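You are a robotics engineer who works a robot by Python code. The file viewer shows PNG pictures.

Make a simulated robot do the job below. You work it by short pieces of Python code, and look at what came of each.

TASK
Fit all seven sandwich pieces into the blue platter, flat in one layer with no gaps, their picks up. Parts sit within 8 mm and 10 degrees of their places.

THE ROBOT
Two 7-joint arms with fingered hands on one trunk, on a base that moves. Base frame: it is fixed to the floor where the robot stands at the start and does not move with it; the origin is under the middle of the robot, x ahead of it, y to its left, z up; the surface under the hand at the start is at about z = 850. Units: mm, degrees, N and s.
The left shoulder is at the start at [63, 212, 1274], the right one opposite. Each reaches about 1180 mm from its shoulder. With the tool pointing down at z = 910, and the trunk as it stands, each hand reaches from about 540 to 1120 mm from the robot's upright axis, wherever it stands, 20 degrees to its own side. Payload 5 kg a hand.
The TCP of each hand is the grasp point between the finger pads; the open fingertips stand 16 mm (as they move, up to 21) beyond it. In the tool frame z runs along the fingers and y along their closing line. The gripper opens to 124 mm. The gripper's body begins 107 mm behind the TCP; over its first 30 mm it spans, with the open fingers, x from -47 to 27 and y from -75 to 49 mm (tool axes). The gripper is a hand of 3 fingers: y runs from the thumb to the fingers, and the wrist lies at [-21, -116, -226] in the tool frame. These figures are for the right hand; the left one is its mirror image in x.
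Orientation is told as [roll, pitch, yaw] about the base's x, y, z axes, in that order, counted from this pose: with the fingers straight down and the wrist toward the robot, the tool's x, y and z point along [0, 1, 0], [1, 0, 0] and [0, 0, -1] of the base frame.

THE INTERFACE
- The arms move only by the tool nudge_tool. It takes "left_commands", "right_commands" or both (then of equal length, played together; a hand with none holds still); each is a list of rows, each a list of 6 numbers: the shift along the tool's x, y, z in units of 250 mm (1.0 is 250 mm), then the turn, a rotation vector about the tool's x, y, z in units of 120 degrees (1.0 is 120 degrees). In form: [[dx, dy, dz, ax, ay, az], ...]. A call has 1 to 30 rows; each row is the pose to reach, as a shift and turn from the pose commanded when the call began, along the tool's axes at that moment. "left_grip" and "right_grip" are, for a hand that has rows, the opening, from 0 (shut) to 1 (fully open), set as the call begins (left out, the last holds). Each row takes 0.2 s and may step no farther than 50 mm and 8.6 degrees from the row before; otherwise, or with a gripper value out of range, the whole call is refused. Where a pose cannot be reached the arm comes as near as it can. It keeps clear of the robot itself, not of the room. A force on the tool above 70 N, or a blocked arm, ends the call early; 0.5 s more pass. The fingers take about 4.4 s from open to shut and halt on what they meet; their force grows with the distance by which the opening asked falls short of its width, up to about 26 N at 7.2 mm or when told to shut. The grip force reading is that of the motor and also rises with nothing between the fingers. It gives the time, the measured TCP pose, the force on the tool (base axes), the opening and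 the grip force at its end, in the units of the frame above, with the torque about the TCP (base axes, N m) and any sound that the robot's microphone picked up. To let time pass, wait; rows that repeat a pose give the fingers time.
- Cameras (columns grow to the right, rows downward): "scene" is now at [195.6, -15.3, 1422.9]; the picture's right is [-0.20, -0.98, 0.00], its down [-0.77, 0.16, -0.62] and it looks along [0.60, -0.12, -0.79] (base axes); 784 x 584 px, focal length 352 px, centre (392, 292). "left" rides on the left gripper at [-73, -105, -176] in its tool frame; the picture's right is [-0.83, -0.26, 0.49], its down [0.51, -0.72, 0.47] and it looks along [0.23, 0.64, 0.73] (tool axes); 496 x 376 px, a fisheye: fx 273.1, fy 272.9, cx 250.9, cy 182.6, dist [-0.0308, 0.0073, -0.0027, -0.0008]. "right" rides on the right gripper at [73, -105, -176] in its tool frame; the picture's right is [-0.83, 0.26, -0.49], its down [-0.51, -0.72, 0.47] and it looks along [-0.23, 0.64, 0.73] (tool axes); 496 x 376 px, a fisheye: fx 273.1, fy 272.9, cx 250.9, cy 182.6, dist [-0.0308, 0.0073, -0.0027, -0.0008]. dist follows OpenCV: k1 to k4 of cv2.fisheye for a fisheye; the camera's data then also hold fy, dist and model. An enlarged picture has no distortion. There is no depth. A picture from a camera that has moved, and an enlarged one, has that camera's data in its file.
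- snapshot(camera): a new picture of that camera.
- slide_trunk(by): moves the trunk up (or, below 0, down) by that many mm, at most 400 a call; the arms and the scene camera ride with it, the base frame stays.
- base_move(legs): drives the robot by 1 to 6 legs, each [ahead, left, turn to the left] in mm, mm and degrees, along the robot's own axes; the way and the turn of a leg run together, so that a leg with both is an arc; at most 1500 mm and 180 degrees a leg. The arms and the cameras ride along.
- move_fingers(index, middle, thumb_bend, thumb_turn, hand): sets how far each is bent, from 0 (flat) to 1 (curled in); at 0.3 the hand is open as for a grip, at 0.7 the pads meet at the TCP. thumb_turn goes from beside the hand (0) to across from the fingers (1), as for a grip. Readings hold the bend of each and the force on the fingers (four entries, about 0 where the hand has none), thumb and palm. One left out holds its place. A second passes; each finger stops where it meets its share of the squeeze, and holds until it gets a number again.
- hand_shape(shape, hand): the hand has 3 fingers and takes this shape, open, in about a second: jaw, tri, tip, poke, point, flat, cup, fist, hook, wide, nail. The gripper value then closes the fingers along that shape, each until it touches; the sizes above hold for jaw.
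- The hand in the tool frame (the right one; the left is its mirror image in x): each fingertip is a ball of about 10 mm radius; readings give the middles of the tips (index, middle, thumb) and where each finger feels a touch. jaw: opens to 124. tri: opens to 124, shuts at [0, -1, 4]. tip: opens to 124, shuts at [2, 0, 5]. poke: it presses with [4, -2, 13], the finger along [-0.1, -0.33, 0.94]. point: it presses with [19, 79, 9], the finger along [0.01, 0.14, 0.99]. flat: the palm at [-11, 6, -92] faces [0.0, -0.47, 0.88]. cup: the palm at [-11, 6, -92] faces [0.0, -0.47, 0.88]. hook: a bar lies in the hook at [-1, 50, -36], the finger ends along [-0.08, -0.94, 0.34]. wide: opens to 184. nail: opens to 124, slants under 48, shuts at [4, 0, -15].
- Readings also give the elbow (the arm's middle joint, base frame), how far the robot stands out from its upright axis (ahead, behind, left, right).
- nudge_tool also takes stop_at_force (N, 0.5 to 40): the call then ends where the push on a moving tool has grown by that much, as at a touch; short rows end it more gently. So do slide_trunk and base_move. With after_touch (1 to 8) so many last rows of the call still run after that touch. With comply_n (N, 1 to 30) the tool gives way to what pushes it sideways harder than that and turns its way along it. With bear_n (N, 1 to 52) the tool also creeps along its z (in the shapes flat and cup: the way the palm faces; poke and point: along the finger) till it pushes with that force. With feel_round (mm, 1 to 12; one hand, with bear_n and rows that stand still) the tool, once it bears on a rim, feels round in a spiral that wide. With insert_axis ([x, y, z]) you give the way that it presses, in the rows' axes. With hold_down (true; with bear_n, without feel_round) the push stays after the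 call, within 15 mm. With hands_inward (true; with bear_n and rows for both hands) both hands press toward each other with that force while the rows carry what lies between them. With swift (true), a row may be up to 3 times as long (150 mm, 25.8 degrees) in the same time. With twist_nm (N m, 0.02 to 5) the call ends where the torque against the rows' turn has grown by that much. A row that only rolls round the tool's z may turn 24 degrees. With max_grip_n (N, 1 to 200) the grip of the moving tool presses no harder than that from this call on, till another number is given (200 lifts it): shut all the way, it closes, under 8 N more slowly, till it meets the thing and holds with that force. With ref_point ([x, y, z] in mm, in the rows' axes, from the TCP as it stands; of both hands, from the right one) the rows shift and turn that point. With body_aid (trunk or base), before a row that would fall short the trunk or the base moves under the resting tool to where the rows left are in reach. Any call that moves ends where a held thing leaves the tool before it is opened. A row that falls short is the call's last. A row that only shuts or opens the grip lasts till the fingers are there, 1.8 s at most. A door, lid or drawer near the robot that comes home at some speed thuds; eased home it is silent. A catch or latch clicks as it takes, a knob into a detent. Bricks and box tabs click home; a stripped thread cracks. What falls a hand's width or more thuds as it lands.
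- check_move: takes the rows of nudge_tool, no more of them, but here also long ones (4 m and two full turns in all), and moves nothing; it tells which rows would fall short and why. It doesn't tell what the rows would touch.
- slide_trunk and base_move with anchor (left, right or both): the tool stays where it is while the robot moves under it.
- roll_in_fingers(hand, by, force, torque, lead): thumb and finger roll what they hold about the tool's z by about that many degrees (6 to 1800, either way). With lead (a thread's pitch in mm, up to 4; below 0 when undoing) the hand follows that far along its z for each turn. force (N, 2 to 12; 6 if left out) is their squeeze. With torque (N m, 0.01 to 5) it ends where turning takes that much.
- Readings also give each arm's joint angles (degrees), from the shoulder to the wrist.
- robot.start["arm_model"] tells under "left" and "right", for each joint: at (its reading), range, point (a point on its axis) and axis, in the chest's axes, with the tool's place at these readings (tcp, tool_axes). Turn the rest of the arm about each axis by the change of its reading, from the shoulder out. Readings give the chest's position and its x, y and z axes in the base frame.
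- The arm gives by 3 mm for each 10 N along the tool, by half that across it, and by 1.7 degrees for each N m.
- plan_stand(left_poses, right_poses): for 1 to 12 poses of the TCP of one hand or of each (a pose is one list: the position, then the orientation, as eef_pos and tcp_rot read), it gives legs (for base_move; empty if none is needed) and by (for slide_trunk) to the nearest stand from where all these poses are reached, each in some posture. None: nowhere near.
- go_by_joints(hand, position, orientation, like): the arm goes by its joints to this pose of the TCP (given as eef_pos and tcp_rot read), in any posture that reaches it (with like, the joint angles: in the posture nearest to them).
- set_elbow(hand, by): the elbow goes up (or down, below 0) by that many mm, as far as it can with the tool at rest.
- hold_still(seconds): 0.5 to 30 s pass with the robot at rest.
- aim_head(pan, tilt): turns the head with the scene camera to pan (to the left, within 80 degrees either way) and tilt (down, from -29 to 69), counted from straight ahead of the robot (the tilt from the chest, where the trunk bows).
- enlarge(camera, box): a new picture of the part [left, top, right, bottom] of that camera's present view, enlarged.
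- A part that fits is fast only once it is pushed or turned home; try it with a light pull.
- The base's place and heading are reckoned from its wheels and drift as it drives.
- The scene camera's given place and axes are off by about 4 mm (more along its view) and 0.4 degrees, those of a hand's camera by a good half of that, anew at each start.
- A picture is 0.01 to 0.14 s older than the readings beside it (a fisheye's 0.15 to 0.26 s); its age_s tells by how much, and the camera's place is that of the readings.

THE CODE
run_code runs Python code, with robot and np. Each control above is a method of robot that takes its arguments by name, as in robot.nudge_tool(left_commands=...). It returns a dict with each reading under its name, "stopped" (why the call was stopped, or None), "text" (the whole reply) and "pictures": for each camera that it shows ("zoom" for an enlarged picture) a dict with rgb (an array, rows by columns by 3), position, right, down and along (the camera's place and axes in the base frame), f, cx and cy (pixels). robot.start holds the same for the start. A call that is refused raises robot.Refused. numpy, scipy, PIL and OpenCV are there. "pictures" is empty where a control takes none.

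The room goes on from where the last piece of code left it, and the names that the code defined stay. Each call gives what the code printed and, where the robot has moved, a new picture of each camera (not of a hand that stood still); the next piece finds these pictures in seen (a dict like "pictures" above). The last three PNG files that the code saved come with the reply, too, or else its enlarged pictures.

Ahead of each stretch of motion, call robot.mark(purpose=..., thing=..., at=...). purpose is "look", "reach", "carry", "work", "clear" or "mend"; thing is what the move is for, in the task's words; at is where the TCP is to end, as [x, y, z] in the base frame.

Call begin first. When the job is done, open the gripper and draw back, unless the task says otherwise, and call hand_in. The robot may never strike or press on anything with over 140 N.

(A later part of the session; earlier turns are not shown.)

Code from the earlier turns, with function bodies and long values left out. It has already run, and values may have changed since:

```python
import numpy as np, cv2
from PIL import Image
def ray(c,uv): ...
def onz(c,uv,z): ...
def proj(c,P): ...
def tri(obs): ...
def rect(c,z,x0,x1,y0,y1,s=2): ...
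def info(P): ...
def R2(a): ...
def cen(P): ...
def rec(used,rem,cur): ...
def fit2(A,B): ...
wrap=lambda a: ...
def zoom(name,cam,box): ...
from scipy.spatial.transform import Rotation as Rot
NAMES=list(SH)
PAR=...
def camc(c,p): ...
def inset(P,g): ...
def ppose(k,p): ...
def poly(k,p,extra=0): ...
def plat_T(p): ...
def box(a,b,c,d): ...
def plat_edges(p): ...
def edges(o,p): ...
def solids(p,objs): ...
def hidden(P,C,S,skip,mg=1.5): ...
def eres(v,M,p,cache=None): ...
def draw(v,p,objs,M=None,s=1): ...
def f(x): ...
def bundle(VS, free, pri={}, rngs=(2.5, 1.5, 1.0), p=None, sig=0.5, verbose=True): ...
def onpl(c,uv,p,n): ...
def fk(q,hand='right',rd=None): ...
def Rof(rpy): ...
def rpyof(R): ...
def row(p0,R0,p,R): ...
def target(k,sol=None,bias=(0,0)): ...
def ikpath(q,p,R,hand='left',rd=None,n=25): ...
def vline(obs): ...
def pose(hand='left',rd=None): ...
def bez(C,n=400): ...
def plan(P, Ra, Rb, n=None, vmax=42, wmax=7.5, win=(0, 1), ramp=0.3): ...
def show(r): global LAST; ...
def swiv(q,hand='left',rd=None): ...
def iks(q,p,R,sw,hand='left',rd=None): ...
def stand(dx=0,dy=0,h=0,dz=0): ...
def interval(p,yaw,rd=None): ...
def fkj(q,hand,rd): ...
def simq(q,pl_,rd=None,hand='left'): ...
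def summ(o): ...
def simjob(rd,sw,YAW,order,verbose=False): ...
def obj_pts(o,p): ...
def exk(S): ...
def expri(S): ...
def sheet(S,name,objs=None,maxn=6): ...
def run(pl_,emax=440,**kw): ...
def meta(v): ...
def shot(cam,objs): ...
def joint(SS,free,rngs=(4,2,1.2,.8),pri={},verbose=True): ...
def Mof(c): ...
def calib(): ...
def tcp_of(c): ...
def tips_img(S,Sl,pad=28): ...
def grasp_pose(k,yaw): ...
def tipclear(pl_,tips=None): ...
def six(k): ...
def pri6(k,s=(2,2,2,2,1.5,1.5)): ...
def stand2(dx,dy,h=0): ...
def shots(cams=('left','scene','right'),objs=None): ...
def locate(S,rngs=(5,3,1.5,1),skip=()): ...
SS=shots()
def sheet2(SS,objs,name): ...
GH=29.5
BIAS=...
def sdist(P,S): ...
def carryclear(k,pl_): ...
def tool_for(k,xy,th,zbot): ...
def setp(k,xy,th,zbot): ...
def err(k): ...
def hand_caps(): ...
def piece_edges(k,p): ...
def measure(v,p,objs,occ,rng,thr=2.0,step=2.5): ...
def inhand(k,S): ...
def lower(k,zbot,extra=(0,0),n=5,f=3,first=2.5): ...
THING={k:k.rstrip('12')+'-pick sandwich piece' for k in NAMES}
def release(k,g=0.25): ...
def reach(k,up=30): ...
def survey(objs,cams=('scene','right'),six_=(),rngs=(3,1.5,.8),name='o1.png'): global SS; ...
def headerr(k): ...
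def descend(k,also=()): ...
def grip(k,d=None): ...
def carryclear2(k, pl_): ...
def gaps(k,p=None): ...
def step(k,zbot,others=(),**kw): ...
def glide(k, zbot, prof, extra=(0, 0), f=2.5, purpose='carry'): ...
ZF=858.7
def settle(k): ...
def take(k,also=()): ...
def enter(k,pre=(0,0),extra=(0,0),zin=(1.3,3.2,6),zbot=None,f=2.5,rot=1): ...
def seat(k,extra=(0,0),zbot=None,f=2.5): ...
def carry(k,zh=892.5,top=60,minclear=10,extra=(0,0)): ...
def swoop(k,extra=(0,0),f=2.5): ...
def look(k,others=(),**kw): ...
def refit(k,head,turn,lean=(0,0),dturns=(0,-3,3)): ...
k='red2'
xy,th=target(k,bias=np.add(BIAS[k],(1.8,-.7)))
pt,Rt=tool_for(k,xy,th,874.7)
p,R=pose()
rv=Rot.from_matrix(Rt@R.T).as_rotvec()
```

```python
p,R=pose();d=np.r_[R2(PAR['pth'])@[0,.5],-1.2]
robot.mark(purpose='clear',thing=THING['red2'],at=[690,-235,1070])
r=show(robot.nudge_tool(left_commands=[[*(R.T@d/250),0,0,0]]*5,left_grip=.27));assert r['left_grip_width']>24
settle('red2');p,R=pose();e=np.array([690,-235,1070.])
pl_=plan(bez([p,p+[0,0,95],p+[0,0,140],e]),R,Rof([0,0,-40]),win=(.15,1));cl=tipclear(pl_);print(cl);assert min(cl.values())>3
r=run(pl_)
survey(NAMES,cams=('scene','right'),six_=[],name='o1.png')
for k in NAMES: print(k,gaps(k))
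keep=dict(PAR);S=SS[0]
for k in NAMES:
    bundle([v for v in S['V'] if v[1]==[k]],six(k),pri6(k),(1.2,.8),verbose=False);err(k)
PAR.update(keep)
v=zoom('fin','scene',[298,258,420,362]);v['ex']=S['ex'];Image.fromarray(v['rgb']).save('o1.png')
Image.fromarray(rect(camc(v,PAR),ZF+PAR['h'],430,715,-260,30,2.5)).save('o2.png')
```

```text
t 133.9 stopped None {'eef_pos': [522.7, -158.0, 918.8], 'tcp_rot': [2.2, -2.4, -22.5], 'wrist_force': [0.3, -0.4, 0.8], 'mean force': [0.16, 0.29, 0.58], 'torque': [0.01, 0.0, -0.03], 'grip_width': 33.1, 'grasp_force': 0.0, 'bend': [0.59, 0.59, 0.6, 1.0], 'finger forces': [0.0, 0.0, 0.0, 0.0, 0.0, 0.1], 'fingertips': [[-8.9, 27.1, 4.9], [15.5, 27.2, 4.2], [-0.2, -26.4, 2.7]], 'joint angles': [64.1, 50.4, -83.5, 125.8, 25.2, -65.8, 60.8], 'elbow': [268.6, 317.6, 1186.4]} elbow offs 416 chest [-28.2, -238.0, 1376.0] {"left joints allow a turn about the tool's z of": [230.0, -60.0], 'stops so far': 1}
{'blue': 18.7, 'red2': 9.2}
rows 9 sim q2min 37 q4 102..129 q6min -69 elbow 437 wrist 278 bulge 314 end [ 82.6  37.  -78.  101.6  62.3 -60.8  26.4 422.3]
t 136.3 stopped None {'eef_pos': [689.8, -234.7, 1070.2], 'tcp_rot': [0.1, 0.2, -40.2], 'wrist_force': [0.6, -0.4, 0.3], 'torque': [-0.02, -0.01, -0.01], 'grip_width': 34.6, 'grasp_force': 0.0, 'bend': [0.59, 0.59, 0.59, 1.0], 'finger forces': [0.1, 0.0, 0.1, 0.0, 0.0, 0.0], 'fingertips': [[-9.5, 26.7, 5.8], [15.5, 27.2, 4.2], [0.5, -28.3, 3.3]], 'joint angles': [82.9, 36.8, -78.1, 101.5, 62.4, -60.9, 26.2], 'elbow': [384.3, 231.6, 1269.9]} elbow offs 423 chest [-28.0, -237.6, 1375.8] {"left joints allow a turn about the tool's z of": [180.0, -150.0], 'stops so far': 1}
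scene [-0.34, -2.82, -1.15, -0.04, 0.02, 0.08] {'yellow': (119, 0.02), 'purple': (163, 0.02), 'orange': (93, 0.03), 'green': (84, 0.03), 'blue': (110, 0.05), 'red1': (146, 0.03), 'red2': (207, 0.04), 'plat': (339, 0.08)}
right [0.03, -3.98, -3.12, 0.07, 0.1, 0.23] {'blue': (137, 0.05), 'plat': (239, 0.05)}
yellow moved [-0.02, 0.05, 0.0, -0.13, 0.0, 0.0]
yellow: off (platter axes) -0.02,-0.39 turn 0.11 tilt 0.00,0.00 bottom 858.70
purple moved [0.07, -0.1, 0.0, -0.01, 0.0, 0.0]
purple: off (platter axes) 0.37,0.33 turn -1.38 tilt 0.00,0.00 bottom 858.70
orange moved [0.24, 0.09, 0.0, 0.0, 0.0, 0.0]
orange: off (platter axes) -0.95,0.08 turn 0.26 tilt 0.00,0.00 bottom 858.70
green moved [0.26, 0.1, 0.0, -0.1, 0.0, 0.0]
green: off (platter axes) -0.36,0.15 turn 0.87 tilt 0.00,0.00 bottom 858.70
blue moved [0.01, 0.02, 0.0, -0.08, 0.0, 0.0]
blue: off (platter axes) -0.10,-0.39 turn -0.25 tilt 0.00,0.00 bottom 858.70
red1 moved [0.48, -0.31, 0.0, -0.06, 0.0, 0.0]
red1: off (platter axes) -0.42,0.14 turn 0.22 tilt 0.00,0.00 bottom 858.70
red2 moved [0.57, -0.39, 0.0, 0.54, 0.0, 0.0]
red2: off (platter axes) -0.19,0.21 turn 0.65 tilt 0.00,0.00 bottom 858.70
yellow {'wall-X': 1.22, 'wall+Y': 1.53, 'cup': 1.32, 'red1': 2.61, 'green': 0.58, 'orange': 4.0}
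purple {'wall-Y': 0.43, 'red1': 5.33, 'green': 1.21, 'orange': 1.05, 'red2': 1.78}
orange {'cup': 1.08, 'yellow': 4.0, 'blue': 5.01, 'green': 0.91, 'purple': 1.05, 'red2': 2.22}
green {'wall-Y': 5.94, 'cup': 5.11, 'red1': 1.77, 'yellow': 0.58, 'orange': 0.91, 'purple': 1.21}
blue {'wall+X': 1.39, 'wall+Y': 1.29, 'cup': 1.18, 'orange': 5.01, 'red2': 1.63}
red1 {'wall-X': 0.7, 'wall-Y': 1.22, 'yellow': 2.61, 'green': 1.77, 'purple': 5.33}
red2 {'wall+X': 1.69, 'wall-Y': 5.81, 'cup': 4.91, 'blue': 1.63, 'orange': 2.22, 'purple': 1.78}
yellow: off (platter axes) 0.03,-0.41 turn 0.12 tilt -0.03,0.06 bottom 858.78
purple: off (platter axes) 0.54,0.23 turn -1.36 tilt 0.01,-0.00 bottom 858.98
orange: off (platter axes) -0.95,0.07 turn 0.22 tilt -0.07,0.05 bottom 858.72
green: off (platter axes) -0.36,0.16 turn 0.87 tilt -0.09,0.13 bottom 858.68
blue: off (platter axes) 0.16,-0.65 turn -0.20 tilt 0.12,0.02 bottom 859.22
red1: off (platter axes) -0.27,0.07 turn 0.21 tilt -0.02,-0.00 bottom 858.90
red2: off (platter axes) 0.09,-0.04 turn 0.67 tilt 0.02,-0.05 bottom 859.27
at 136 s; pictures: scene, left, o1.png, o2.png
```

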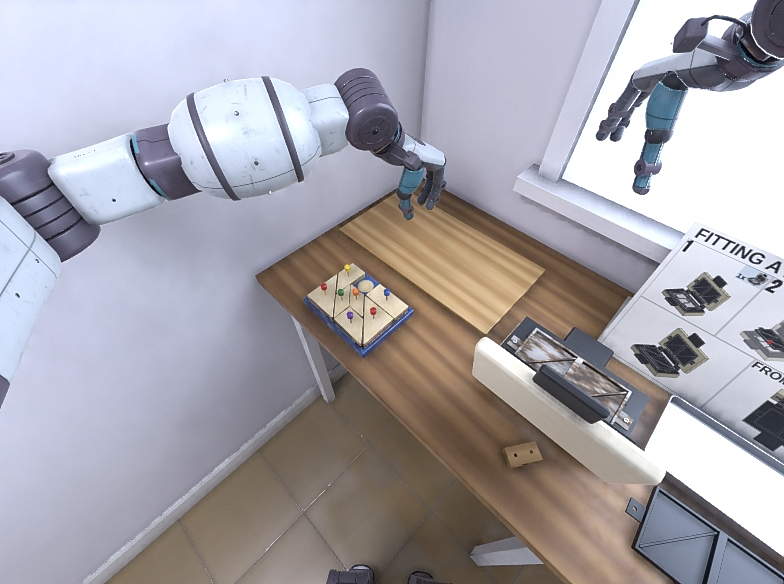

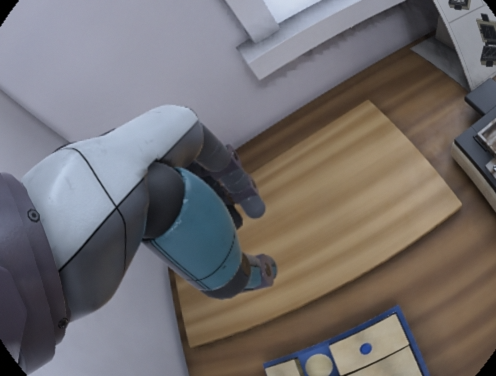

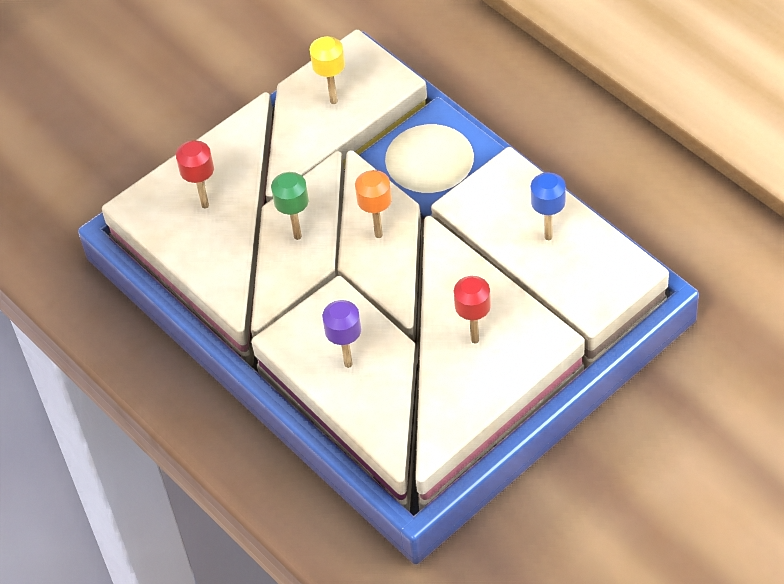

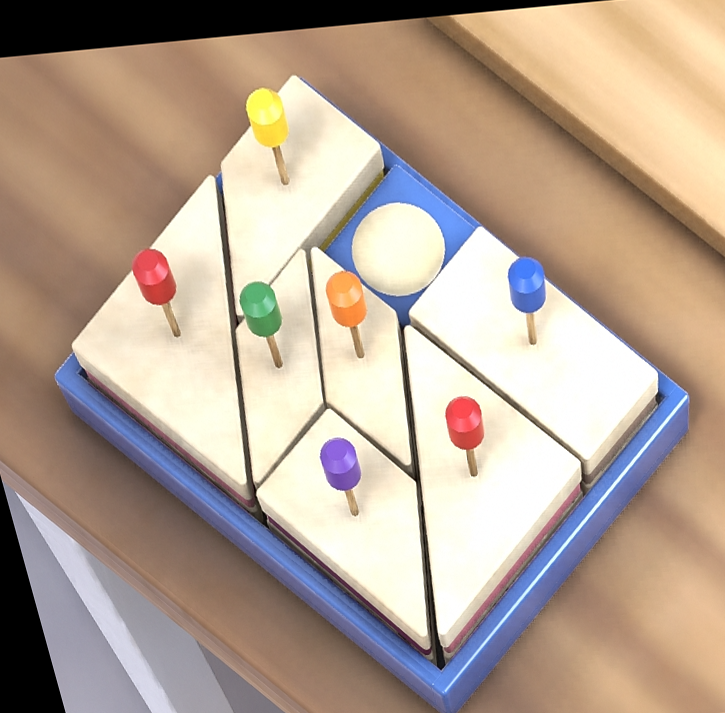

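Request:
hand_in()

```text
Handed in.
```

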